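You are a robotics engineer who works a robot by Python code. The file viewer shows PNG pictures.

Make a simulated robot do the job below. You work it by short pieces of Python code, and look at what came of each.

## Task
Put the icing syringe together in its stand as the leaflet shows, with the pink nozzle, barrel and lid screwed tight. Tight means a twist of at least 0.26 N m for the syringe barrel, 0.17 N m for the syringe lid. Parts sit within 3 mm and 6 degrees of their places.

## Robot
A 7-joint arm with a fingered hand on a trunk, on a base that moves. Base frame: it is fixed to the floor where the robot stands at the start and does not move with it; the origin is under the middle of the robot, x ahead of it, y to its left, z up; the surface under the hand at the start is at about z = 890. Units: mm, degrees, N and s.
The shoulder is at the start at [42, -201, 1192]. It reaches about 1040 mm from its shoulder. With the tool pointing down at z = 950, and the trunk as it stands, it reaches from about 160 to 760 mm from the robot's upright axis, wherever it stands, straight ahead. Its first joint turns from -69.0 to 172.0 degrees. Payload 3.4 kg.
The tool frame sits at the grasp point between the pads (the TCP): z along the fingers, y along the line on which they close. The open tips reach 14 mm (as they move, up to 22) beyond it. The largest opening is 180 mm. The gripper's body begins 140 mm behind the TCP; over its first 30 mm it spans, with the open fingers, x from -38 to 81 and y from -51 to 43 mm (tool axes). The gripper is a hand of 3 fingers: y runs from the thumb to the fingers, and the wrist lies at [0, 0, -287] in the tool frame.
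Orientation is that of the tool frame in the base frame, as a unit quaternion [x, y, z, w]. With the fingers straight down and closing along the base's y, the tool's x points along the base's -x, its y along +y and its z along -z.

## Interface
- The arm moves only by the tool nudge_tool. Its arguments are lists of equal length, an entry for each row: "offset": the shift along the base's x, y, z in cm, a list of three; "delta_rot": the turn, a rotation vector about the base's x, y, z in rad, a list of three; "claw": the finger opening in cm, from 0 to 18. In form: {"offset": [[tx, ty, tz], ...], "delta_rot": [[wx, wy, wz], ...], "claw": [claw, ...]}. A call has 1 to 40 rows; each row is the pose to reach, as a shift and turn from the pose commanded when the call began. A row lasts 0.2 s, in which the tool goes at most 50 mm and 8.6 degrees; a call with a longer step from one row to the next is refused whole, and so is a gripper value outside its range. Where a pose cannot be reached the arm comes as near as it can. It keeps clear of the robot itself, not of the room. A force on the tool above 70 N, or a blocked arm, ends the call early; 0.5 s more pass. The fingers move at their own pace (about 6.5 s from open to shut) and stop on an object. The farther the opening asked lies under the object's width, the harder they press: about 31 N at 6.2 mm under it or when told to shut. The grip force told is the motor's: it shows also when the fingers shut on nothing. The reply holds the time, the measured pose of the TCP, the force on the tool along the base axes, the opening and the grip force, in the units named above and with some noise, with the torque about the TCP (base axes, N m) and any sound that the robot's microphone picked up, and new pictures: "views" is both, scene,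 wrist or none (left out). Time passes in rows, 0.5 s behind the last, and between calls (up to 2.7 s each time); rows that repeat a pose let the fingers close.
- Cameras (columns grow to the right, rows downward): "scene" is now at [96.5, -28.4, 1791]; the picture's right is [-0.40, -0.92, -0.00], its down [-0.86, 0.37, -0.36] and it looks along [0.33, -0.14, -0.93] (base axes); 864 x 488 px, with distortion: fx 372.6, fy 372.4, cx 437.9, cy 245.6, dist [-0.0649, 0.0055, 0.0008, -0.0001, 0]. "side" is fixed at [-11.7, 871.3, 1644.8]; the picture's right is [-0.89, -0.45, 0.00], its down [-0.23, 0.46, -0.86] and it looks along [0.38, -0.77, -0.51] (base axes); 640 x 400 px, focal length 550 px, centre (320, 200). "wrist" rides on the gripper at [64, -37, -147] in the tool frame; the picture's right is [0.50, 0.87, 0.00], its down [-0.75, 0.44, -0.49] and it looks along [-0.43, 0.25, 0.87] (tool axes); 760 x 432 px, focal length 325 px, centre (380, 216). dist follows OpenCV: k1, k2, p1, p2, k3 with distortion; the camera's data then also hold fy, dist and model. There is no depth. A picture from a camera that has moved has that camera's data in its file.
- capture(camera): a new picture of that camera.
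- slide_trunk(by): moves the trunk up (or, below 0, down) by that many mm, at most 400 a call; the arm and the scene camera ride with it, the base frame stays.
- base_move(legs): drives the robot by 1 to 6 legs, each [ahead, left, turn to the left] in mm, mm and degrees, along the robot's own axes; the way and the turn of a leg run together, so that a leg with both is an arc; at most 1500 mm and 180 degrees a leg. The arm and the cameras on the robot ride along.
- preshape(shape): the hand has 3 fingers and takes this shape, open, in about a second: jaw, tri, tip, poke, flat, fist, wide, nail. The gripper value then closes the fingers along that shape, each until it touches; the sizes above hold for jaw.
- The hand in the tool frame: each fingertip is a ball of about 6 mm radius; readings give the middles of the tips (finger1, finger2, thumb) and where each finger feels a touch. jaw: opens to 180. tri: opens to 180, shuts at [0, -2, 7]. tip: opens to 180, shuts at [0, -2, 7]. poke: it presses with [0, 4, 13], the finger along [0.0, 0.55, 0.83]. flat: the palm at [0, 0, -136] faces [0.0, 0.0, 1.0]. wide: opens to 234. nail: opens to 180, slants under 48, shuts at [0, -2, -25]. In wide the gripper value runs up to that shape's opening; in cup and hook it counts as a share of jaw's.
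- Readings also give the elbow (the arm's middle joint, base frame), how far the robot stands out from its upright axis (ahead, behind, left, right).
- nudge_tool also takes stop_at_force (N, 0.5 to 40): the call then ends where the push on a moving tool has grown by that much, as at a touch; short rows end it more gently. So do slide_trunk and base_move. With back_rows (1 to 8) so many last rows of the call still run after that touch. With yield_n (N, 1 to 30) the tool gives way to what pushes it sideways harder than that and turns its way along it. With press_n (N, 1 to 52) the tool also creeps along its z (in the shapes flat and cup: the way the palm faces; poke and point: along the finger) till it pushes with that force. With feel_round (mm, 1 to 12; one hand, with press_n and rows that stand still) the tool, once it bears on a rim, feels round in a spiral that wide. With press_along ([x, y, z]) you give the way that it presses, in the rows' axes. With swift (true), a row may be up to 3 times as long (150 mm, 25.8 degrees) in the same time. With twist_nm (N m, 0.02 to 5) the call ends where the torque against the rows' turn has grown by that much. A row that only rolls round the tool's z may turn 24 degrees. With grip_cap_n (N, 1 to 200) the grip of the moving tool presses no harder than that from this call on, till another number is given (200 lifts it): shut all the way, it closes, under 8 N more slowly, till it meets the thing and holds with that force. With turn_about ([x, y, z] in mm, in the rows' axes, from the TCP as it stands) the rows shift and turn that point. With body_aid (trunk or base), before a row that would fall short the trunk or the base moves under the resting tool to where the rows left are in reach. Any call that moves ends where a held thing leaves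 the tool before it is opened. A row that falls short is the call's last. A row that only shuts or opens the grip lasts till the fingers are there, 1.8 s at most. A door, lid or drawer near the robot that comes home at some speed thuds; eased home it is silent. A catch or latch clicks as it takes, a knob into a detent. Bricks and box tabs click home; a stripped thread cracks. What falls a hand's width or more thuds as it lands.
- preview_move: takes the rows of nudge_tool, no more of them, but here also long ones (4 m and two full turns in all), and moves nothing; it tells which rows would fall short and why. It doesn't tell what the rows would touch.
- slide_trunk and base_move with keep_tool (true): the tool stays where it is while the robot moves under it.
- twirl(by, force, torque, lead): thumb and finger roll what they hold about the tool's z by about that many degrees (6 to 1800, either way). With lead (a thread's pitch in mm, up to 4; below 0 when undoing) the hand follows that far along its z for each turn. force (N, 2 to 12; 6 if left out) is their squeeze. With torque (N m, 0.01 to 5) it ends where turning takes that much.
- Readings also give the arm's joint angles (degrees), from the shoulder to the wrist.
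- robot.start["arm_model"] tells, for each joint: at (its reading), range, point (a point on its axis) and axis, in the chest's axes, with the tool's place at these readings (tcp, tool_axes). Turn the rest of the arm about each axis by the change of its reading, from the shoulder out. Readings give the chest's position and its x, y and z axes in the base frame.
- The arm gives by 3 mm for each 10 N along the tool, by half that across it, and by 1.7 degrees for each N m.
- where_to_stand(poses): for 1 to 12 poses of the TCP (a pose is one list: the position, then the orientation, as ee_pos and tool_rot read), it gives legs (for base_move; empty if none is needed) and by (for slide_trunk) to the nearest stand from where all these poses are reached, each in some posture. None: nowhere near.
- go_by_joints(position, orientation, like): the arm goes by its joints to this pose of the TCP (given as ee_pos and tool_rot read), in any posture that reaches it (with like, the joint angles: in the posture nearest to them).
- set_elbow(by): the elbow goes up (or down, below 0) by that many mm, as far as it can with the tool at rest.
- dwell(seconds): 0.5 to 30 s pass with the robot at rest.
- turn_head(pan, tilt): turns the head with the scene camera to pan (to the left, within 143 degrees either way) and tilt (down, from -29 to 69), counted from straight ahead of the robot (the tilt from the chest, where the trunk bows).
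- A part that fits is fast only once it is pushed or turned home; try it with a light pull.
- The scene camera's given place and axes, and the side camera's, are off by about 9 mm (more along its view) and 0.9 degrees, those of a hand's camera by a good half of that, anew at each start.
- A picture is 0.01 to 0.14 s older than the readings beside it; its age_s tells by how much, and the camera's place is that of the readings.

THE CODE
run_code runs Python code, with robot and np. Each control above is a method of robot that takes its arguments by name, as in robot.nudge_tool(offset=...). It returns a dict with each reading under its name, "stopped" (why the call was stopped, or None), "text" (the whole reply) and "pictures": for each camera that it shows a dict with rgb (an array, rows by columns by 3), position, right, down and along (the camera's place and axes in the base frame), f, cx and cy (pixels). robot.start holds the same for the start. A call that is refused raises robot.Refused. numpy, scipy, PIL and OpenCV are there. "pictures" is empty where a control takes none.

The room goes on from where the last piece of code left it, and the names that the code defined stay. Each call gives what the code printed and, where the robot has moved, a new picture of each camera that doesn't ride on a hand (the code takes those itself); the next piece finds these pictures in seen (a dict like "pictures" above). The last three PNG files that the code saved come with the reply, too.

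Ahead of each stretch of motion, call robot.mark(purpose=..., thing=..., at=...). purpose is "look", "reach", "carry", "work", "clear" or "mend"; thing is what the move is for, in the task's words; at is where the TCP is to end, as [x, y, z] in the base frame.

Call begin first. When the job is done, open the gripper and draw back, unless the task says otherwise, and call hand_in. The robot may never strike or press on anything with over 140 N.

Request:
begin()

```text
The code runs in /workdir/runs/start0.
t: 0.0
ee_pos: [440.8, 52.2, 1159.2]
tool_rot: [-0.001, 1.0, 0.001, 0.0]
ft_force: [0.8, -1.0, 0.5]
moment: [-0.02, -0.01, 0.01]
width: 179.9
grip_force: 0.0
shape: jaw
fingertips: [[82.3, 48.4, 7.6], [-83.1, 48.2, 7.3], [-0.5, -96.1, 7.2]]
joint angles: [113.0, 15.9, -75.6, 87.7, -71.8, 109.6, 167.2]
elbow: [397.3, -278.9, 1321.9]
trunk travel left (down, up): [-299.0, 243.0]
robot x, y, heading: [0.5, -2.5, 0.3]
stands out: [552.0, 256.0, 239.0, 355.0]
chest position: [27.1, -2.9, 1192.4]
chest axes: [[0.9971, 0.0002, -0.0765], [0.0, 1.0, 0.0024], [0.0765, -0.0024, 0.9971]]
head pan, tilt: [-23.5, 68.8]
at 0 s; pictures: scene, side
```

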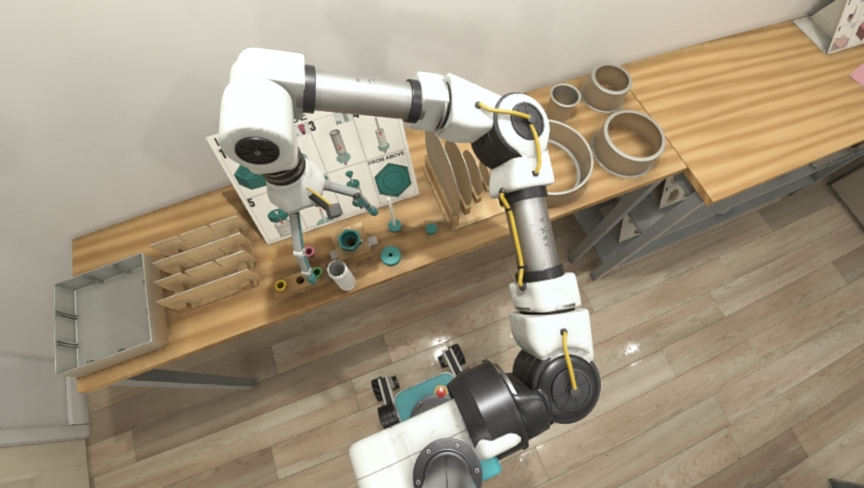

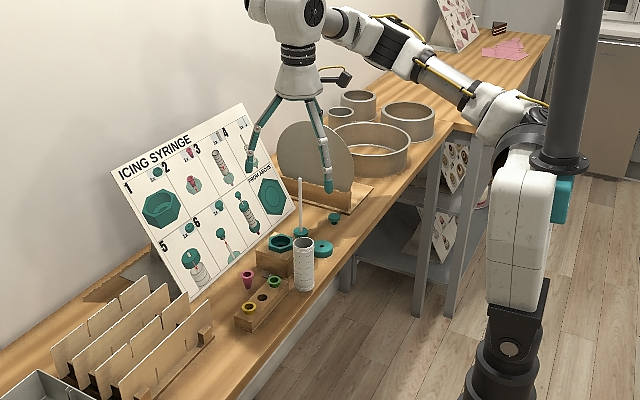

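```python
from PIL import Image
import cv2
print(robot.start.keys())
print(robot.start['arm_model'])
P={}
for c in ['scene','side','wrist']:
    r=robot.capture(camera=c)
    P[c]=r['pictures'][c]
    print(c,{k:v for k,v in P[c].items() if k!='rgb'})
def crop(p,box,s,name):
    im=Image.fromarray(p['rgb'] if isinstance(p,dict) else p).crop(box)
    im=im.resize((int(im.width*s),int(im.height*s)),Image.LANCZOS); im.save(name)
crop(P['side'],(100,90,360,340),4,'a.png')
crop(P['scene'],(200,100,460,310),4,'b.png')
crop(P['wrist'],(0,0,760,432),2,'c.png')
```

```text
dict_keys(['stopped', 'text', 't', 'ee_pos', 'tool_rot', 'ft_force', 'moment', 'width', 'grip_force', 'shape', 'fingertips', 'joint angles', 'elbow', 'trunk travel left (down, up)', 'robot x, y, heading', 'stands out', 'chest position', 'chest axes', 'head pan, tilt', 'pictures', 'arm_model'])
{'at': [112.96, 15.93, -75.55, 87.66, -71.85, 109.56, 167.18], 'range': [[-66.0, 170.0], [-23.0, 147.0], [-147.0, 147.0], [2.0, 144.0], [-164.0, 164.0], [-115.0, 115.0], [-172.0, 172.0]], 'point': [[15.7, -123.2, 0.7], [15.7, -198.1, 0.8], [117.8, -229.7, 44.6], [360.6, -273.5, 157.3], [409.5, -179.0, 208.5], [389.0, 58.0, 287.1], [393.3, 57.8, 232.3]], 'axis': [[-0.0002, -1.0, 0.0024], [0.3934, -0.0022, -0.9194], [0.884, -0.2737, 0.379], [-0.444, -0.2378, 0.8639], [0.1822, 0.92, 0.3469], [-0.972, 0.2219, -0.0778], [0.0789, -0.0037, -0.9969]], 'slides': [False, False, False, False, False, False, False], 'tcp': [411.7, 56.9, 0.8], 'tool_axes': [[-0.9969, -0.0001, -0.0789], [0.0002, 1.0, -0.0037], [0.0789, -0.0037, -0.9969]]}
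scene {'position': array([  96.5,  -28.4, 1791. ]), 'right': array([-3.985e-01, -9.172e-01, -8.000e-04]), 'down': array([-0.8561,  0.3722, -0.3585]), 'along': array([ 0.3291, -0.1422, -0.9335]), 'f': 372.6, 'cx': 437.9, 'cy': 245.6, 'fy': 372.4, 'dist': array([-0.0649,  0.0055,  0.0008, -0.0001,  0.    ]), 'model': 'radial', 'age_s': 0.043}
side {'position': array([ -11.7,  871.3, 1644.8]), 'right': array([-0.8945, -0.4471,  0.    ]), 'down': array([-0.2285,  0.4571, -0.8595]), 'along': array([ 0.3843, -0.7688, -0.5111]), 'f': 549.5, 'cx': 320.0, 'cy': 200.0, 'age_s': 0.047}
wrist {'position': array([ 377.2,   15. , 1307.9]), 'right': array([-0.5012,  0.8653,  0.0022]), 'down': array([0.7531, 0.435 , 0.4936]), 'along': array([ 0.4262,  0.2491, -0.8696]), 'f': 325.0, 'cx': 380.0, 'cy': 216.0, 'age_s': 0.043}
at 0 s; pictures: a.png, b.png, c.png
```

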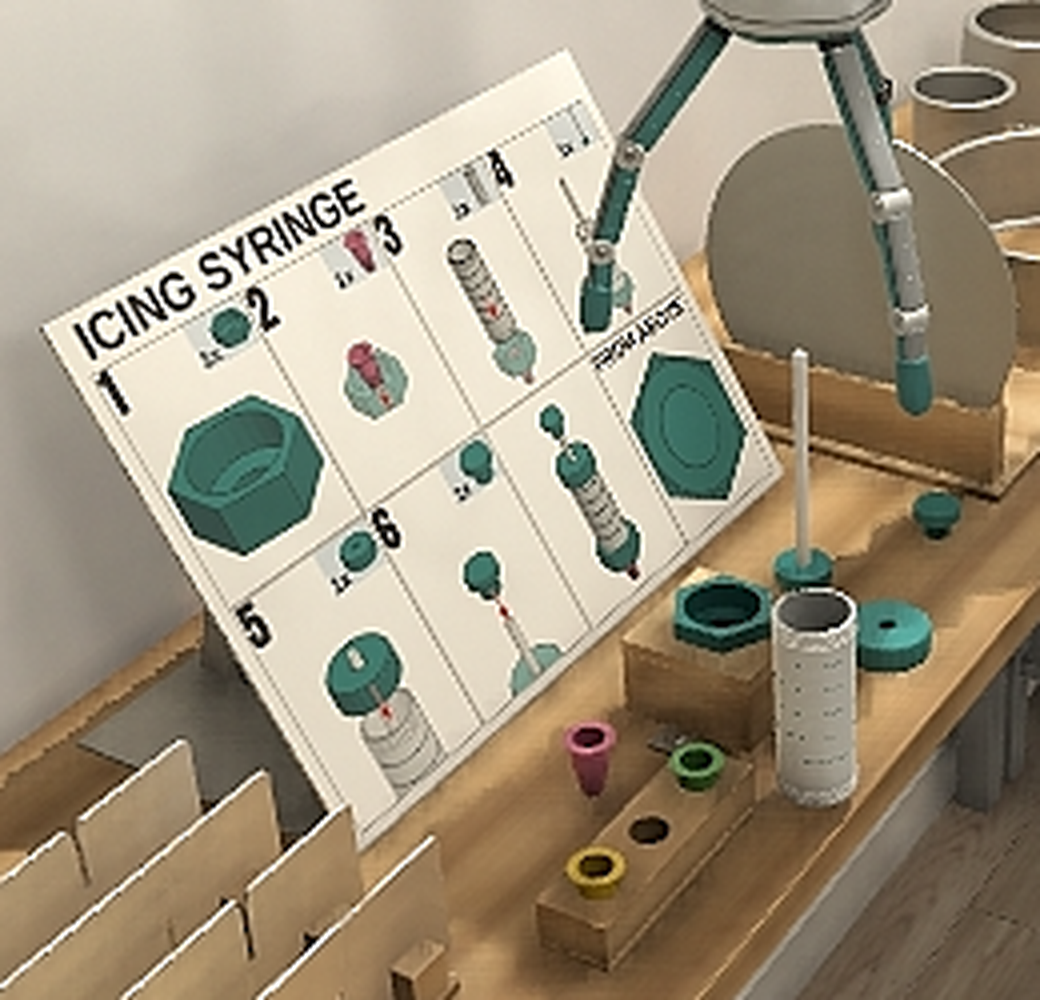

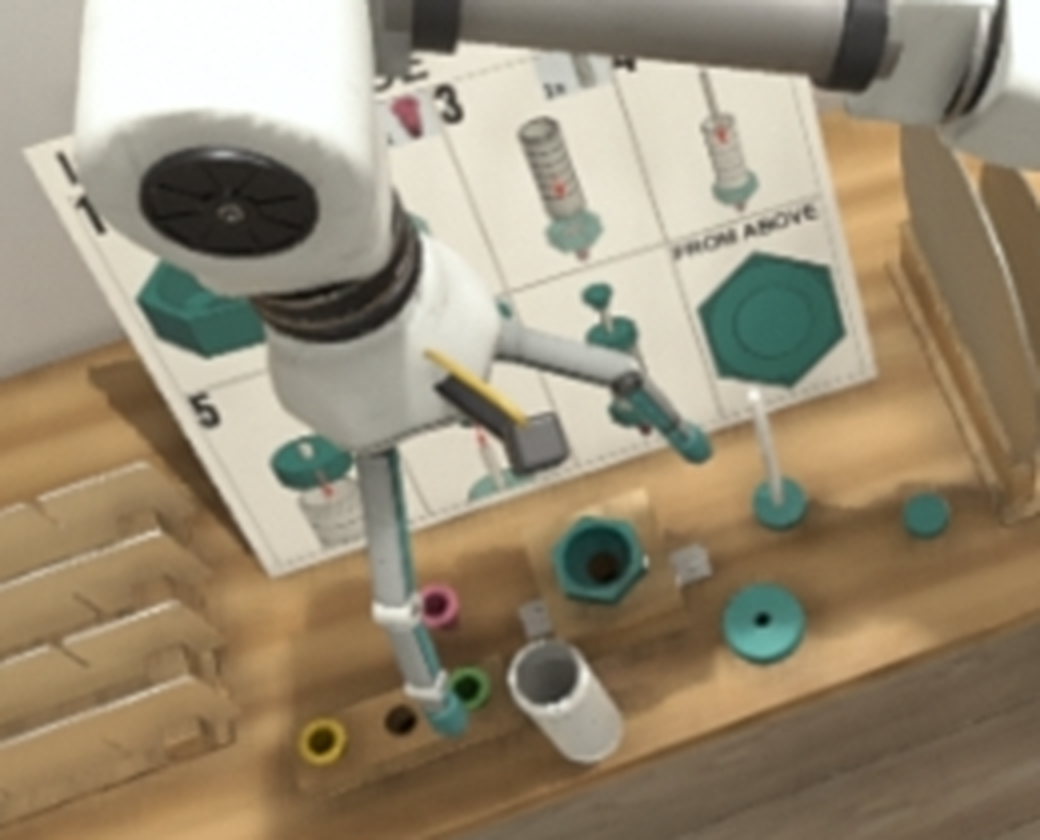

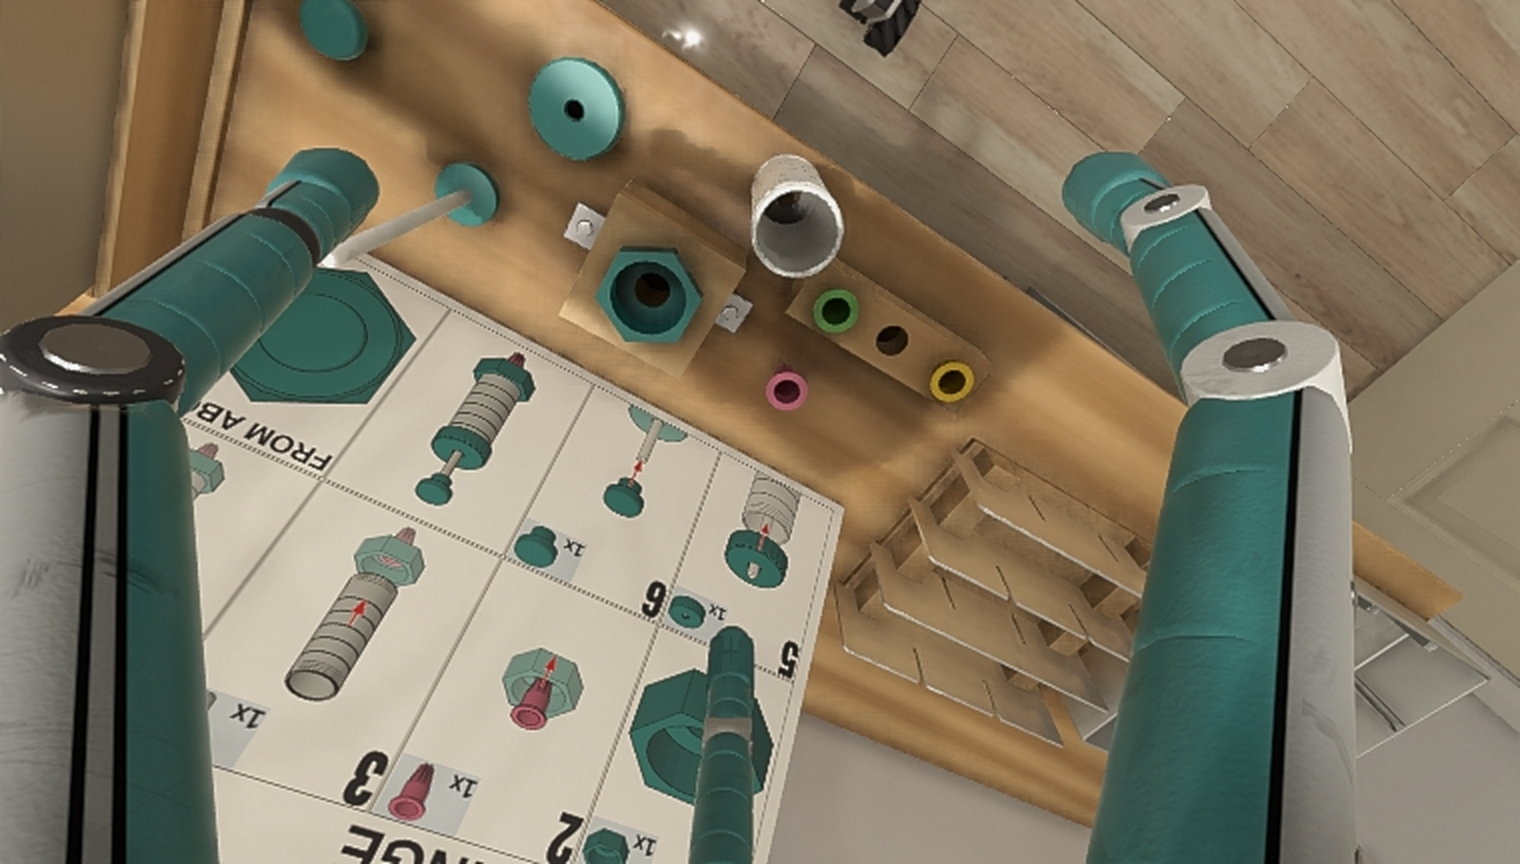

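```python
def avg(cam,n=6):
    ims=[];
    for i in range(n):
        r=robot.capture(camera=cam); p=r['pictures'][cam]; ims.append(p['rgb'].astype(float))
    p=dict(p); p['rgb']=np.clip(np.mean(ims,0),0,255).astype(np.uint8); p['r']={k:v for k,v in r.items() if k!='pictures'}
    return p
P0={c:avg(c) for c in ['scene','side','wrist']}
print(P0['wrist']['r'])
from PIL import ImageDraw
def gcrop(p,box,s,name,step=10,pts=None):
    im=Image.fromarray(p['rgb'] if isinstance(p,dict) else p).crop(box)
    im=im.resize((int(im.width*s),int(im.height*s)),Image.BICUBIC)
    d=ImageDraw.Draw(im)
    # ticks at pixel-centre coordinates
    for x in range(int(np.ceil(box[0]/step))*step,box[2],step):
        X=(x-box[0]+.5)*s; d.line([(X,0),(X,8)],fill=(255,0,0)); d.text((X+2,8),str(x),fill=(255,0,0))
    for y in range(int(np.ceil(box[1]/step))*step,box[3],step):
        Y=(y-box[1]+.5)*s; d.line([(0,Y),(8,Y)],fill=(255,0,0)); d.text((10,Y-5),str(y),fill=(255,0,0))
    if pts is not None:
        for q in pts:
            X=(q[0]-box[0]+.5)*s;Y=(q[1]-box[1]+.5)*s
            d.ellipse([X-1,Y-1,X+1,Y+1],fill=(255,0,0))
    im.save(name)
gcrop(P0['side'],(225,170,350,340),7,'a.png')
gcrop(P0['scene'],(265,185,445,300),7,'b.png')
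gcrop(P0['wrist'],(140,0,500,220),4,'c.png',20)
```

```text
{'stopped': None, 'text': 'taken', 'taken': ''}
at 0 s; pictures: a.png, b.png, c.png
```

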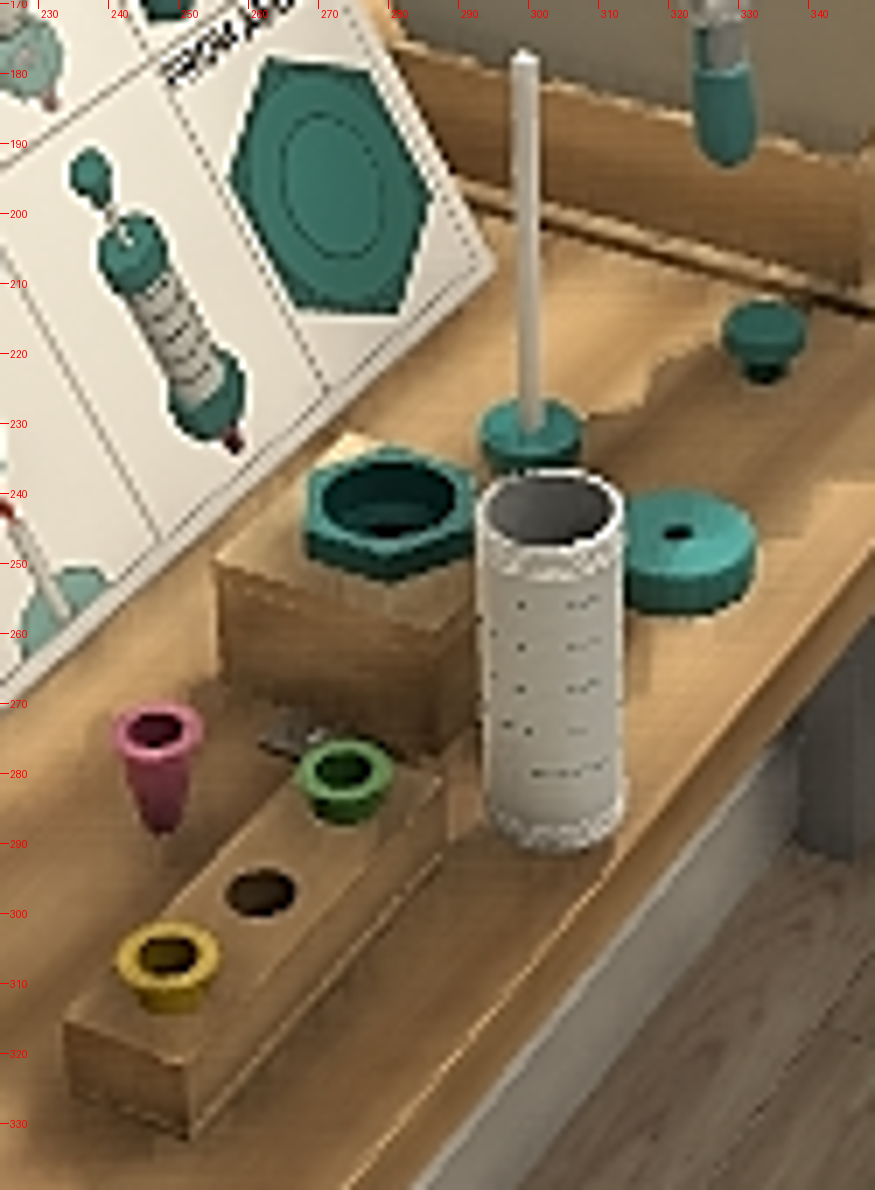

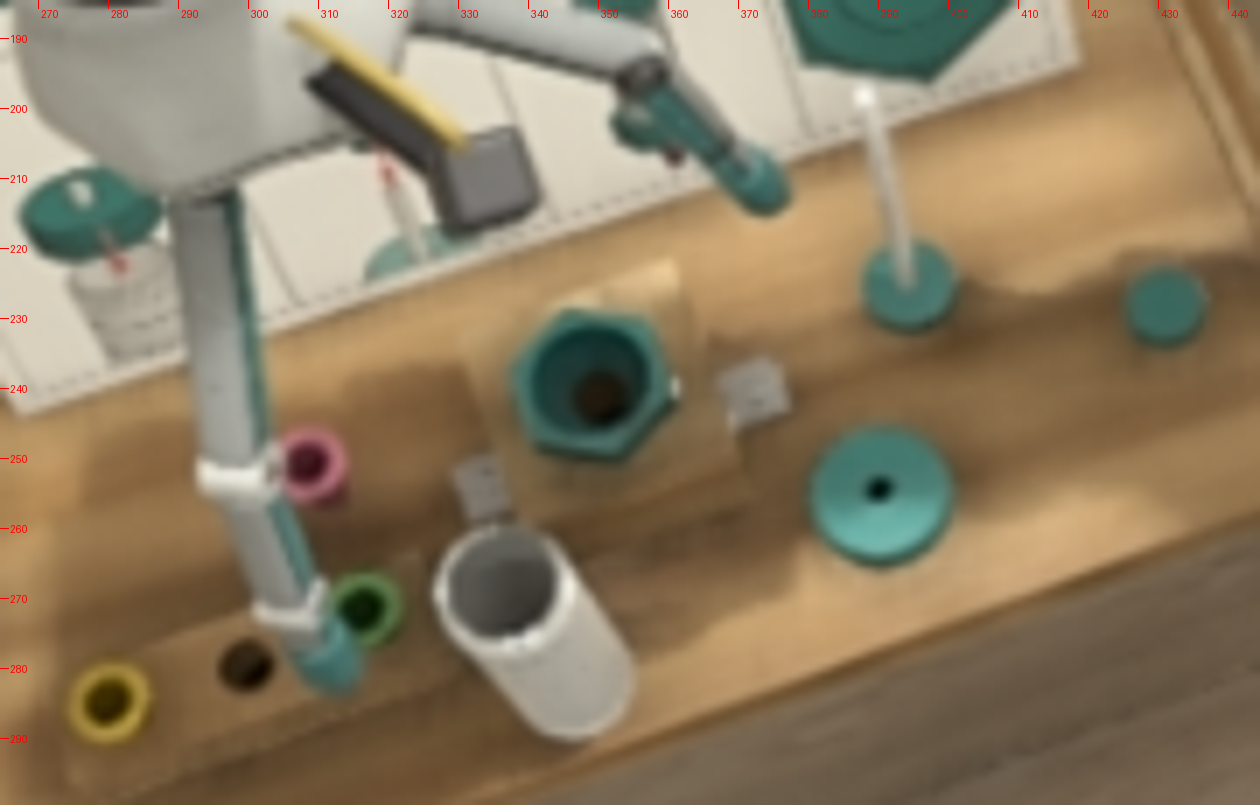

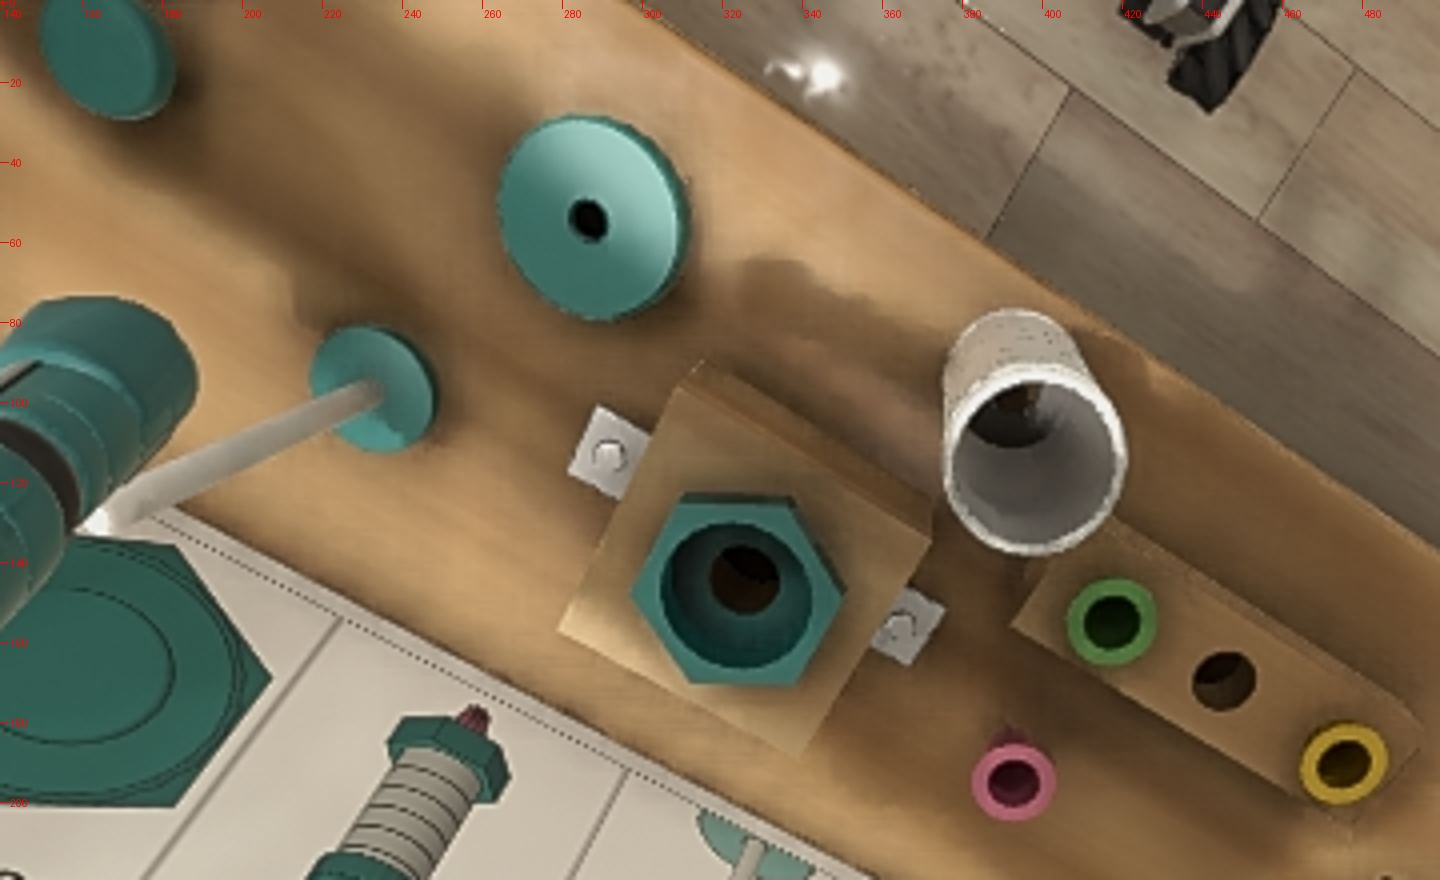

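```python
from scipy.spatial.transform import Rotation as Rot
from scipy.optimize import least_squares
np.set_printoptions(precision=2,suppress=True,linewidth=150)
def camR(p):
    M=np.array([p['right'],p['down'],p['along']]).T
    u,s,vt=np.linalg.svd(M); return u@vt
def proj(p,X,d=None):
    R=camR(p); c=np.array(p['position'],float)
    if d is not None:
        c=c+R@d[:3]; R=R@Rot.from_rotvec(np.radians(d[3:6])).as_matrix()
    q=(np.atleast_2d(X)-c)@R
    x=q[:,0]/q[:,2];y=q[:,1]/q[:,2]
    if 'dist' in p:
        k1,k2,p1,p2,k3=p['dist']; r2=x*x+y*y; g=1+k1*r2+k2*r2**2+k3*r2**3
        x,y=x*g+2*p1*x*y+p2*(r2+2*x*x), y*g+p1*(r2+2*y*y)+2*p2*x*y
    return np.c_[p['f']*x+p['cx']-.5,p.get('fy',p['f'])*y+p['cy']-.5]
def ray(p,uv,d=None):
    R=camR(p); c=np.array(p['position'],float)
    if d is not None:
        c=c+R@d[:3]; R=R@Rot.from_rotvec(np.radians(d[3:6])).as_matrix()
    uv=np.atleast_2d(np.array(uv,float))+.5
    K=np.array([[p['f'],0,p['cx']],[0,p.get('fy',p['f']),p['cy']],[0,0,1]])
    n=cv2.undistortPoints(uv.reshape(-1,1,2),K,np.array(p.get('dist',np.zeros(5)))).reshape(-1,2)
    v=np.c_[n,np.ones(len(n))]@R.T
    return c,v/np.linalg.norm(v,axis=1)[:,None]
def onz(p,uv,z,d=None):
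    c,v=ray(p,uv,d); return c+v*((z-c[2])/v[:,2])[:,None]
def cv_(D,b,s): return {k:np.array([b[0]+v[0]/s-.5,b[1]+v[1]/s-.5]) for k,v in D.items()}
O={'side':cv_(dict(pink=(157,730),green=(344,770),yellow=(168,956),hole=(261,892),ring=(389,499),barrel=(551,508),lid=(678,532),knob=(764,322),rod=(524,55),piston=(531,428),sFL=(216,560),sFR=(350,433),sNL=(437,627),leafR=(496,265)),(225,170),7),
'scene':cv_(dict(pink=(308,464),green=(364,608),yellow=(108,702),hole=(246,665),ring=(588,380),barrel=(503,587),lid=(879,489),knob=(1165,306),rod=(864,96),piston=(908,283),sFR=(675,260),sFL=(457,335),leafR=(1081,65)),(265,185),7),
'wrist':cv_(dict(pink=(1013,782),green=(1112,622),yellow=(1344,764),hole=(1224,681),ring=(736,595),barrel=(1035,462),lid=(588,220),knob=(102,52),rod=(92,524),piston=(370,390),sFR=(558,631),sFL=(801,757),sNL=(931,542)),(140,0),4)}
names=list(O['side'].keys()); cams=['side','scene','wrist']
def res(x):
    D=x[:18].reshape(3,6); X=x[18:].reshape(-1,3); r=[]
    for i,c in enumerate(cams):
        sg=np.array([5,5,8,.5,.5,.5])*(0.55 if c=='wrist' else 1)
        r+=list(D[i]/sg)
        for k,uv in O[c].items(): r+=list((proj(P0[c],X[names.index(k)],D[i])[0]-uv)/0.4)
    return np.array(r)
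x0=np.r_[np.zeros(18),np.array([onz(P0['side'],O['side'][k],930)[0] for k in names]).ravel()]
s=least_squares(res,x0); print(s.cost,len(s.fun))
DC=dict(zip(cams,s.x[:18].reshape(3,6))); X0=dict(zip(names,s.x[18:].reshape(-1,3)))
print(DC)
for k in names: print(k,X0[k])
print(robot.start['text'])
```

```text
8.533771161380939 98
{'side': array([-1.02, -0.65, -0.32,  0.01,  0.16,  0.05]), 'scene': array([ 1.25, -4.35,  0.16,  0.89,  0.51, -0.57]), 'wrist': array([ 1.3 , -0.96,  0.51, -0.09,  0.14,  0.14])}
pink [527.88 126.05 925.57]
green [465.21 122.51 930.65]
yellow [467.68 213.29 930.37]
hole [466.53 167.91 918.68]
ring [507.17  20.92 949.98]
barrel [ 425.27   66.21 1000.85]
lid [446.59 -59.76 905.39]
knob [ 472.01 -182.17  910.25]
rod [ 521.72  -97.89 1047.56]
piston [522.49 -99.57 900.01]
sFL [547.84  60.44 939.21]
sFR [547.17 -20.28 938.11]
sNL [468.37  62.1  941.01]
leafR [ 587.83 -194.92  895.35]
t: 0.0
ee_pos: [440.8, 52.2, 1159.2]
tool_rot: [-0.001, 1.0, 0.001, 0.0]
ft_force: [0.8, -1.0, 0.5]
moment: [-0.02, -0.01, 0.01]
width: 179.9
grip_force: 0.0
shape: jaw
fingertips: [[82.3, 48.4, 7.6], [-83.1, 48.2, 7.3], [-0.5, -96.1, 7.2]]
joint angles: [113.0, 15.9, -75.6, 87.7, -71.8, 109.6, 167.2]
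elbow: [397.3, -278.9, 1321.9]
trunk travel left (down, up): [-299.0, 243.0]
robot x, y, heading: [0.5, -2.5, 0.3]
stands out: [552.0, 256.0, 239.0, 355.0]
chest position: [27.1, -2.9, 1192.4]
chest axes: [[0.9971, 0.0002, -0.0765], [0.0, 1.0, 0.0024], [0.0765, -0.0024, 0.9971]]
head pan, tilt: [-23.5, 68.8]
at 0 s; pictures: none, as the robot has not moved
```

```python
from scipy.ndimage import map_coordinates, gaussian_filter1d
def circ(c,r,n=72,a0=0,a1=360):
    a=np.radians(np.linspace(a0,a1,n,endpoint=False)); return np.array(c)+r*np.c_[np.cos(a),np.sin(a),0*a]
def samp(p,uv):
    return np.stack([map_coordinates(p['rgb'][...,k].astype(float),[uv[:,1],uv[:,0]],order=1,mode='nearest') for k in range(3)],-1)
def ortho(p,c,z,half,s,d=None):
    g=np.arange(-half,half,1/s)+.5/s
    U,V=np.meshgrid(g,g)  # right = -y, down = -x
    X=np.c_[c[0]-V.ravel(),c[1]-U.ravel(),np.full(U.size,z)]
    uv=proj(p,X,d).astype(np.float32).reshape(U.shape+(2,))
    return cv2.remap(p['rgb'],uv[...,0],uv[...,1],cv2.INTER_CUBIC)
def fitc(p,c,r,d=None,w=2.0,n=72,a0=0,a1=360,it=2,fixr=False):
    c=np.array(c,float)
    for _ in range(it):
        E=[]
        for a in np.radians(np.linspace(a0,a1,n,endpoint=False)):
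            t=np.linspace(r-w-1,r+w+1,81); X=c+np.c_[t*np.cos(a),t*np.sin(a),0*t]
            v=samp(p,proj(p,X,d)); g=np.linalg.norm(gaussian_filter1d(v,5,axis=0,order=1),axis=1)
            m=(abs(t-r)<=w); i=np.argmax(g*m); E.append(X[i])
        E=np.array(E); r0=r
        s=least_squares(lambda x:np.hypot(E[:,0]-x[0],E[:,1]-x[1])-(r0 if fixr else x[2]),[c[0],c[1],r],loss='cauchy',f_scale=.25)
        c[:2]=s.x[:2]; r=s.x[2]
    return c,r,np.median(abs(s.fun))
w=P0['wrist'];d=DC['wrist']
for k,r in [('pink',12.5),('pink',7.5),('green',12.5),('ring',20),('barrel',19.5),('barrel',17),('lid',24),('lid',5),('piston',17)]:
    print(k,fitc(w,X0[k],r,d,w=1.5 if k=='barrel' else 2.5))
print('knob',fitc(P0['scene'],X0['knob'],14,DC['scene'],w=3))
print('ringhole',fitc(w,X0['ring']-[0,0,15],10,d,w=2.5))
Image.fromarray(ortho(w,[490,10],950,100,5,d)).save('a.png')
im=Image.fromarray(w['rgb']).rotate(200,Image.BICUBIC,center=(250,280)); im=im.crop((60,110,440,430)).resize((1520,1280),Image.LANCZOS); im.save('b.png')
```

```text
pink (array([528.08, 126.51, 925.57]), np.float64(13.747877359501652), np.float64(0.16034023279500964))
pink (array([528.29, 126.64, 925.57]), np.float64(8.58735931023718), np.float64(0.09039580795623436))
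green (array([465.27, 122.85, 930.65]), np.float64(13.618896601736253), np.float64(0.1817241975204773))
ring (array([507.57,  21.23, 949.98]), np.float64(21.29343818550198), np.float64(0.13089717162868375))
barrel (array([ 425.94,   66.6 , 1000.85]), np.float64(18.49346532968486), np.float64(0.18497778959603828))
barrel (array([ 425.97,   66.59, 1000.85]), np.float64(18.49084133142722), np.float64(0.1738149785946259))
lid (array([446.71, -59.29, 905.39]), np.float64(24.251721883257407), np.float64(0.165765310631814))
lid (array([446.83, -59.57, 905.39]), np.float64(5.415108343978193), np.float64(0.09661728672393366))
piston (array([522.75, -99.2 , 900.01]), np.float64(17.704503823471615), np.float64(0.2052739458916797))
knob (array([ 473.66, -183.56,  910.25]), np.float64(14.353768270062881), np.float64(0.418541136442661))
ringhole (array([507.28,  21.26, 934.98]), np.float64(10.27006166891903), np.float64(0.17030047824023864))
at 0 s; pictures: a.png, b.png
```

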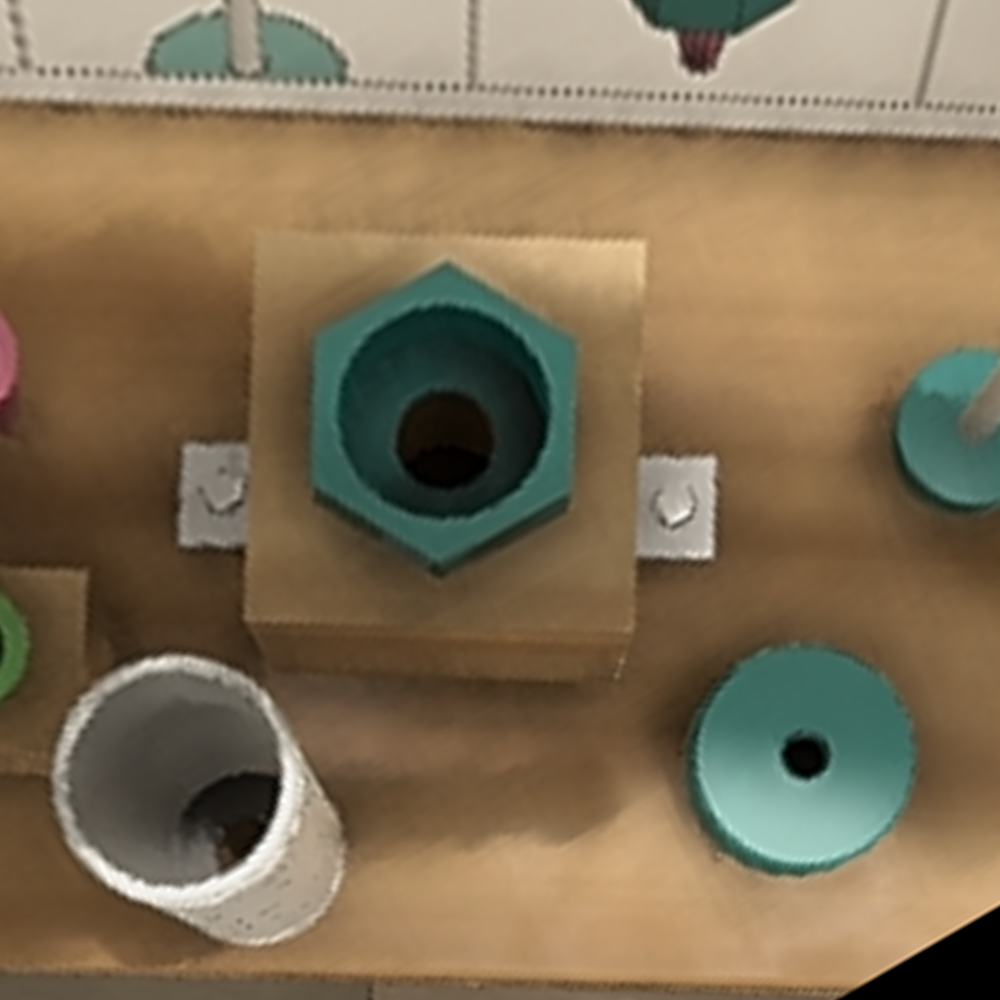

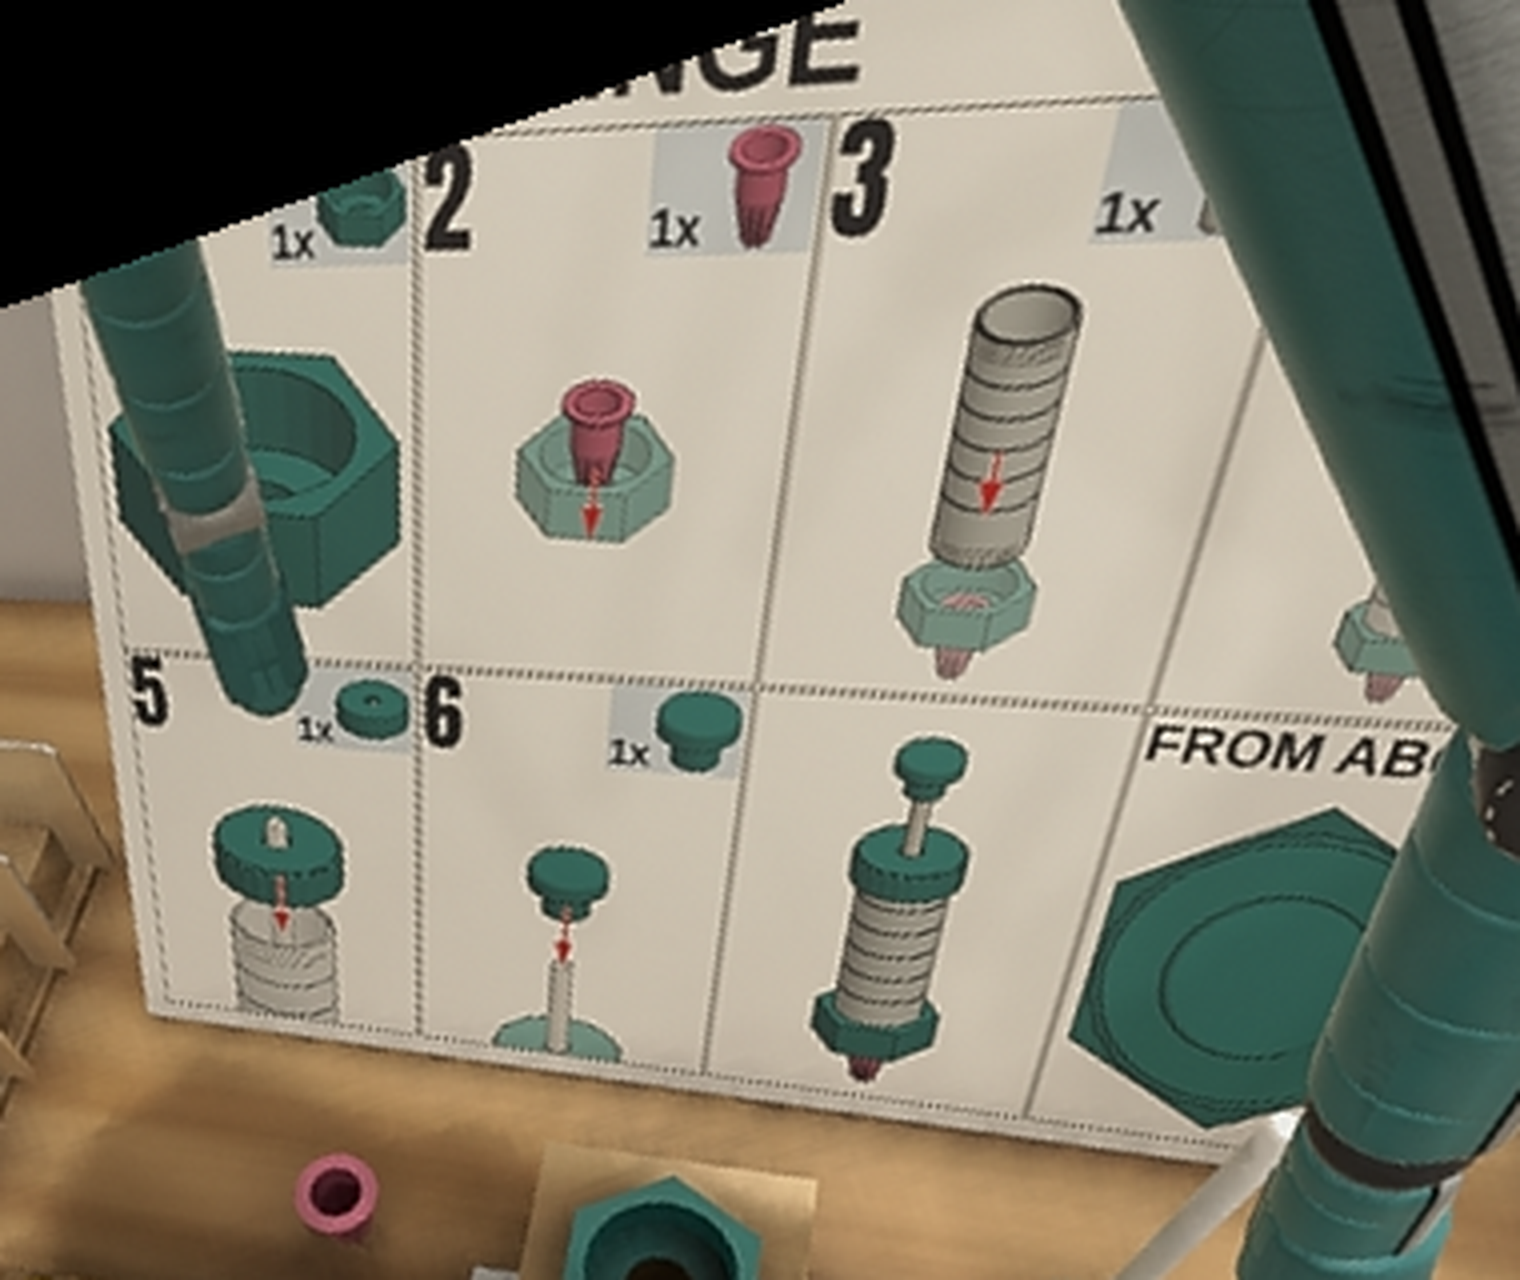

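```python
R0=Rot.from_quat([0,1,0,0])
def Q(yaw): return (Rot.from_euler('z',yaw,degrees=True)*R0).as_quat()
p0=np.array(robot.start['ee_pos'])
def prev(lst,p0=p0,y0=0):
    r=robot.preview_move(offset=[list((np.array(p)-p0)/10) for p,y in lst],delta_rot=[[0,0,float(np.radians(y-y0))] for p,y in lst],claw=[6]*len(lst))
    print(r['text'])
    return r
r=prev([([528,126,1000],90),([528,126,928],90),([528,126,1010],90),([507,21,1010],150),([507,21,965],150)])
print(r.keys())
r=prev([([522,-99,1040],90),([522,-99,1210],90),([507,21,1210],90),([507,21,1080],90)])
print(robot.where_to_stand(poses=[[528,126,928,*Q(90)],[507,21,1215,*Q(90)],[473,-183,910,*Q(90)],[446,-59,900,*Q(270)]])['text'])
# leaflet top corners
def tri(obs):
    A=np.zeros((3,3));b=np.zeros(3)
    for p,uv,d in obs:
        c,v=ray(p,uv,d);v=v[0];M=np.eye(3)-np.outer(v,v);A+=M;b+=M@c
    return np.linalg.solve(A,b)
print(tri([(P0['side'],(110,171.5),DC['side']),(P0['scene'],(205.5,137.5),DC['scene'])]))
print(tri([(P0['side'],(189.5,301.5),DC['side']),(P0['scene'],(267.5,243.5),DC['scene'])]))
```

```text
every row is in reach
fingertips at the last pose, as now bent (base frame): [[554.0, -62.0, 960.0], [410.0, 21.0, 960.0], [554.0, 105.0, 960.0]]
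dict_keys(['stopped', 'text', 'every row is in reach', 'fingertips at the last pose, as now bent (base frame)', 'pictures'])
every row is in reach
fingertips at the last pose, as now bent (base frame): [[458.0, -62.0, 1075.0], [458.0, 104.0, 1075.0], [602.0, 21.0, 1075.0]]
legs: []
by: 0.0
[ 754.    221.51 1157.84]
[603.35 225.58 898.51]
at 0 s; pictures: scene, side
```

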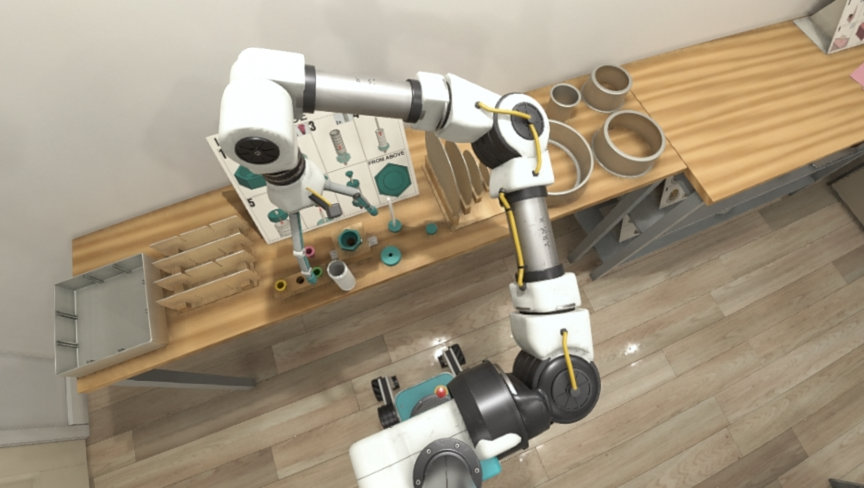

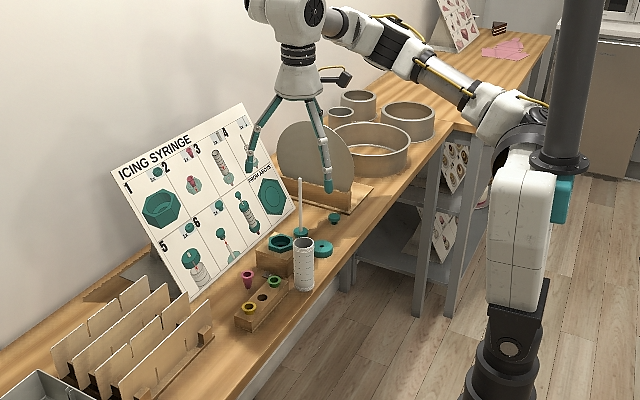

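```python
CMD=dict(p=np.array(robot.start['ee_pos'],float),yaw=0.0,claw=18.0)
LOG=[];SH=[]
def show(r):
    q=Rot.from_quat(r['tool_rot']); M=q.as_matrix()
    print('t',r['t'],'pos',r['ee_pos'],'cmd',CMD['p'],'yaw %.1f/%.1f'%(np.degrees(np.arctan2(-M[0,1],M[1,1]))%360,CMD['yaw']),'zax',np.round(np.degrees(M[:2,2]),2))
    print('  F',r['ft_force'],'M',r['moment'],'w',r['width'],'g',r['grip_force'],'stopped',r['stopped'])
    print('  tips',r['fingertips'],'J',r['joint angles'])
    skip=('t:','ee_pos','tool_rot','ft_force:','moment:','width','grip_force','fingertips:','joint angles','elbow','trunk travel','robot x','stands out','chest','head pan','shape')
    for l in r['text'].split('\n'):
        if not l.startswith(skip): print('  >',l)
def rows(Ps,Ys,Cs,**kw):
    r=robot.nudge_tool(offset=[[float(v) for v in (np.array(p)-CMD['p'])/10] for p in Ps],delta_rot=[[0,0,float(np.radians(y-CMD['yaw']))] for y in Ys],claw=[float(c) for c in Cs],**kw)
    CMD.update(p=np.array(Ps[-1],float),yaw=float(Ys[-1]),claw=float(Cs[-1])); LOG.append(r); show(r); return r
def ease(n):
    t=np.arange(1,n+1)/n; return .5-.5*np.cos(np.pi*t)
def path(W,n,rad=30):
    W=[CMD['p']]+[np.array(w,float) for w in W]; pts=[W[0]]
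    for i in range(1,len(W)-1):
        a,b,c=W[i-1],W[i],W[i+1]; la=np.linalg.norm(a-b);lc=np.linalg.norm(c-b)
        A=b+(a-b)/la*min(rad,la/2);C=b+(c-b)/lc*min(rad,lc/2)
        pts+=[(1-t)**2*A+2*t*(1-t)*b+t*t*C for t in np.linspace(0,1,12)]
    pts=np.array(pts+[W[-1]]); s=np.r_[0,np.cumsum(np.linalg.norm(np.diff(pts,axis=0),axis=1)+1e-9)]
    return np.array([np.interp(ease(n)*s[-1],s,pts[:,k]) for k in range(3)]).T
def move(W,n,yaw=None,claw=None,rad=30,yr=(0,1),**kw):
    Ps=path(W,n,rad); y0=CMD['yaw']; y1=y0 if yaw is None else yaw
    t=np.clip((np.arange(1,n+1)/n-yr[0])/(yr[1]-yr[0]),0,1); e=.5*t+.5*(.5-.5*np.cos(np.pi*t))
    c=CMD['claw'] if claw is None else claw
    return rows(Ps,y0+(y1-y0)*e,c if np.ndim(c) else [c]*n,**kw)
def shot(n=6):
    p=avg('wrist',n); r=LOG[-1]; p['ee']=np.array(r['ee_pos']);p['q']=np.array(r['tool_rot']);p['cmd']=dict(CMD);p['tips']=np.array(r['fingertips']); SH.append(p); return p
w=P0['wrist'];w['ee']=np.array(robot.start['ee_pos']);w['q']=np.array(robot.start['tool_rot']);w['cmd']=dict(CMD);w['tips']=np.array(robot.start['fingertips']);SH.append(w)
robot.mark(purpose='reach',thing='pink nozzle',at=[528,126.5,929])
r=move([[528,126.5,1060],[528,126.5,985]],22,yaw=120,claw=5.0,rad=60)
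w=shot(); print({k:v for k,v in w.items() if k!='rgb'})
gcrop(w,(0,0,760,432),2,'a.png',40,pts=np.r_[proj(w,circ([528.2,126.6,925.6],13.7),DC['wrist']),proj(w,circ([507.5,21.2,950],21.3),DC['wrist'])])
```

```text
t 5.7 pos [525.3, 126.5, 986.1] cmd [528.  126.5 985. ] yaw 120.0/120.0 zax [ 0.04 -0.16]
  F [-0.4, -0.2, 0.3] M [0.02, -0.02, 0.0] w 49.9 g 0.0 stopped None
  tips [[26.7, 15.9, 6.4], [-28.1, 16.7, 7.4], [0.2, -31.9, 7.8]] J [103.1, 6.5, -90.1, 74.8, -82.1, 93.4, 38.5]
  > joints allow a turn about the tool's z of: [130.0, -210.0]
{'position': array([ 589.6,   89.6, 1133.9]), 'right': array([-0.5 , -0.87,  0.  ]), 'down': array([-0.75,  0.44,  0.49]), 'along': array([-0.43,  0.24, -0.87]), 'f': 325.0, 'cx': 380.0, 'cy': 216.0, 'age_s': 0.053, 'r': {'stopped': None, 'text': 'taken', 'taken': ''}, 'ee': array([525.3, 126.5, 986.1]), 'q': array([ 0.87, -0.5 ,  0.  ,  0.  ]), 'cmd': {'p': array([528. , 126.5, 985. ]), 'yaw': 120.0, 'claw': 5.0}, 'tips': array([[ 26.7,  15.9,   6.4],
       [-28.1,  16.7,   7.4],
       [  0.2, -31.9,   7.8]])}
at 6 s; pictures: scene, side, a.png
```

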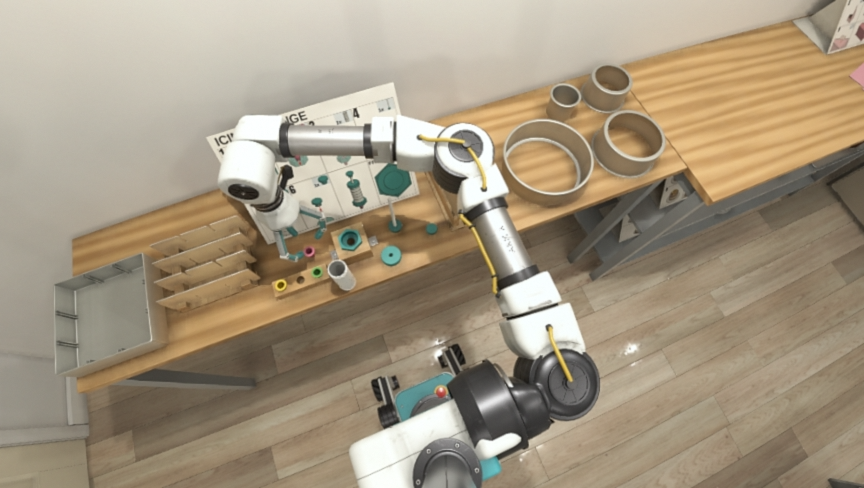

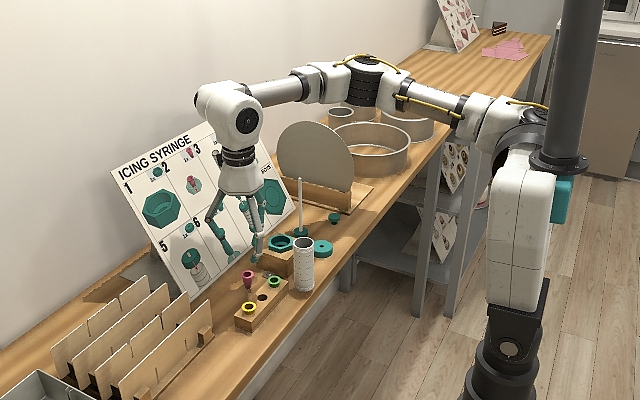

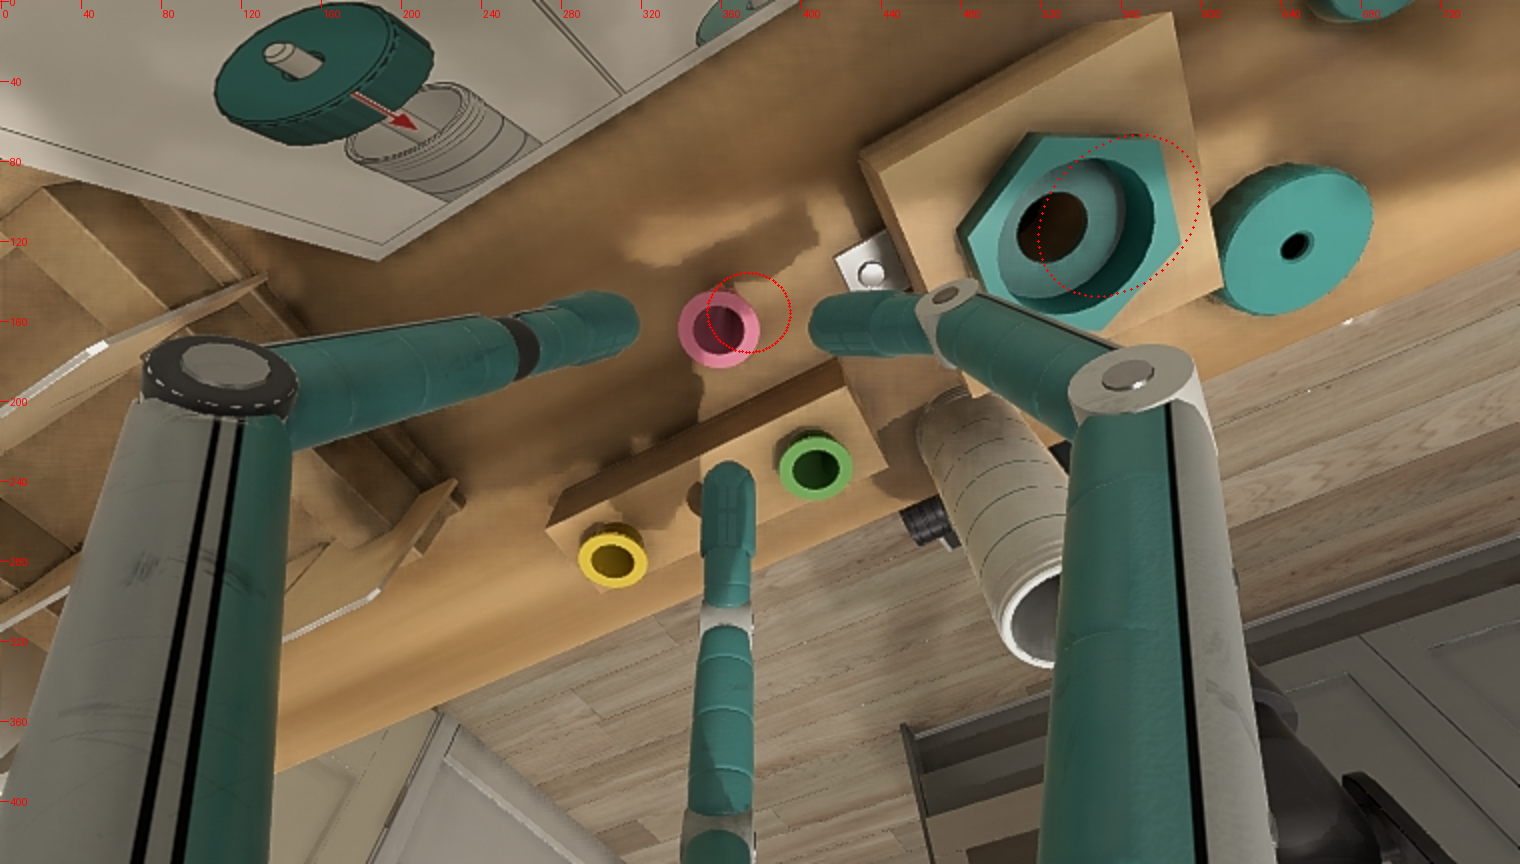

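```python
print(LOG[-1]['text'])
w=SH[1]
def cobs(p,uv,z,r,d=None,**kw):
    c=onz(p,uv,z,d)[0]; c,rr,e=fitc(p,c,r,d,**kw); print(c,round(rr,2),round(e,2)); return proj(p,c,d)[0]
OW={0:dict(O['wrist']),1:{}}
for k,r_ in [('pink',8.6),('green',8.6),('yellow',8.6),('ring',21.3),('barrel',18.5),('lid',5.4)]:
    OW[0][k]=cobs(SH[0],O['wrist'][k],X0[k][2],r_,DC['wrist'],w=1.5)
for k,uv,r_ in [('pink',(359,164.5),8.6),('green',(407.5,234),8.6),('yellow',(306,280),8.6),('ring',(538,116),21.3),('lid',(648,123),5.4)]:
    OW[1][k]=cobs(SH[1],uv,X0[k][2],r_,DC['wrist'],w=1.5,it=3)
gcrop(w,(260,100,480,300),6,'a.png',10)
gcrop(w,(410,0,700,190),5,'b.png',10)
sd=avg('side'); gcrop(sd,(190,160,330,320),7,'c.png',10)
```

```text
t: 5.7
ee_pos: [525.3, 126.5, 986.1]
tool_rot: [0.866, -0.5, 0.001, 0.001]
ft_force: [-0.4, -0.2, 0.3]
moment: [0.02, -0.02, 0.0]
width: 49.9
grip_force: 0.0
shape: jaw
fingertips: [[26.7, 15.9, 6.4], [-28.1, 16.7, 7.4], [0.2, -31.9, 7.8]]
joint angles: [103.1, 6.5, -90.1, 74.8, -82.1, 93.4, 38.5]
elbow: [423.4, -214.4, 1251.4]
joints allow a turn about the tool's z of: [130.0, -210.0]
trunk travel left (down, up): [-299.0, 243.0]
robot x, y, heading: [0.5, -2.5, 0.3]
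stands out: [634.0, 256.0, 239.0, 281.0]
chest position: [26.9, -2.4, 1191.8]
chest axes: [[0.9971, 0.0001, -0.0765], [0.0, 1.0, 0.0017], [0.0765, -0.0017, 0.9971]]
head pan, tilt: [-23.5, 68.8]
[528.27 126.62 925.57] 8.59 0.12
[465.34 122.9  930.65] 8.54 0.12
[467.9  213.46 930.37] 8.58 0.17
[507.59  21.23 949.98] 21.31 0.12
[ 425.93   66.6  1000.85] 18.49 0.22
[446.88 -59.58 905.39] 5.48 0.13
[528.31 138.43 925.57] 8.69 0.06
[465.41 134.93 930.65] 8.69 0.07
[467.64 226.16 930.37] 8.66 0.12
[508.06  33.04 949.98] 21.3 0.06
[447.63 -46.13 905.39] 4.59 0.06
at 6 s; pictures: a.png, b.png, c.png
```

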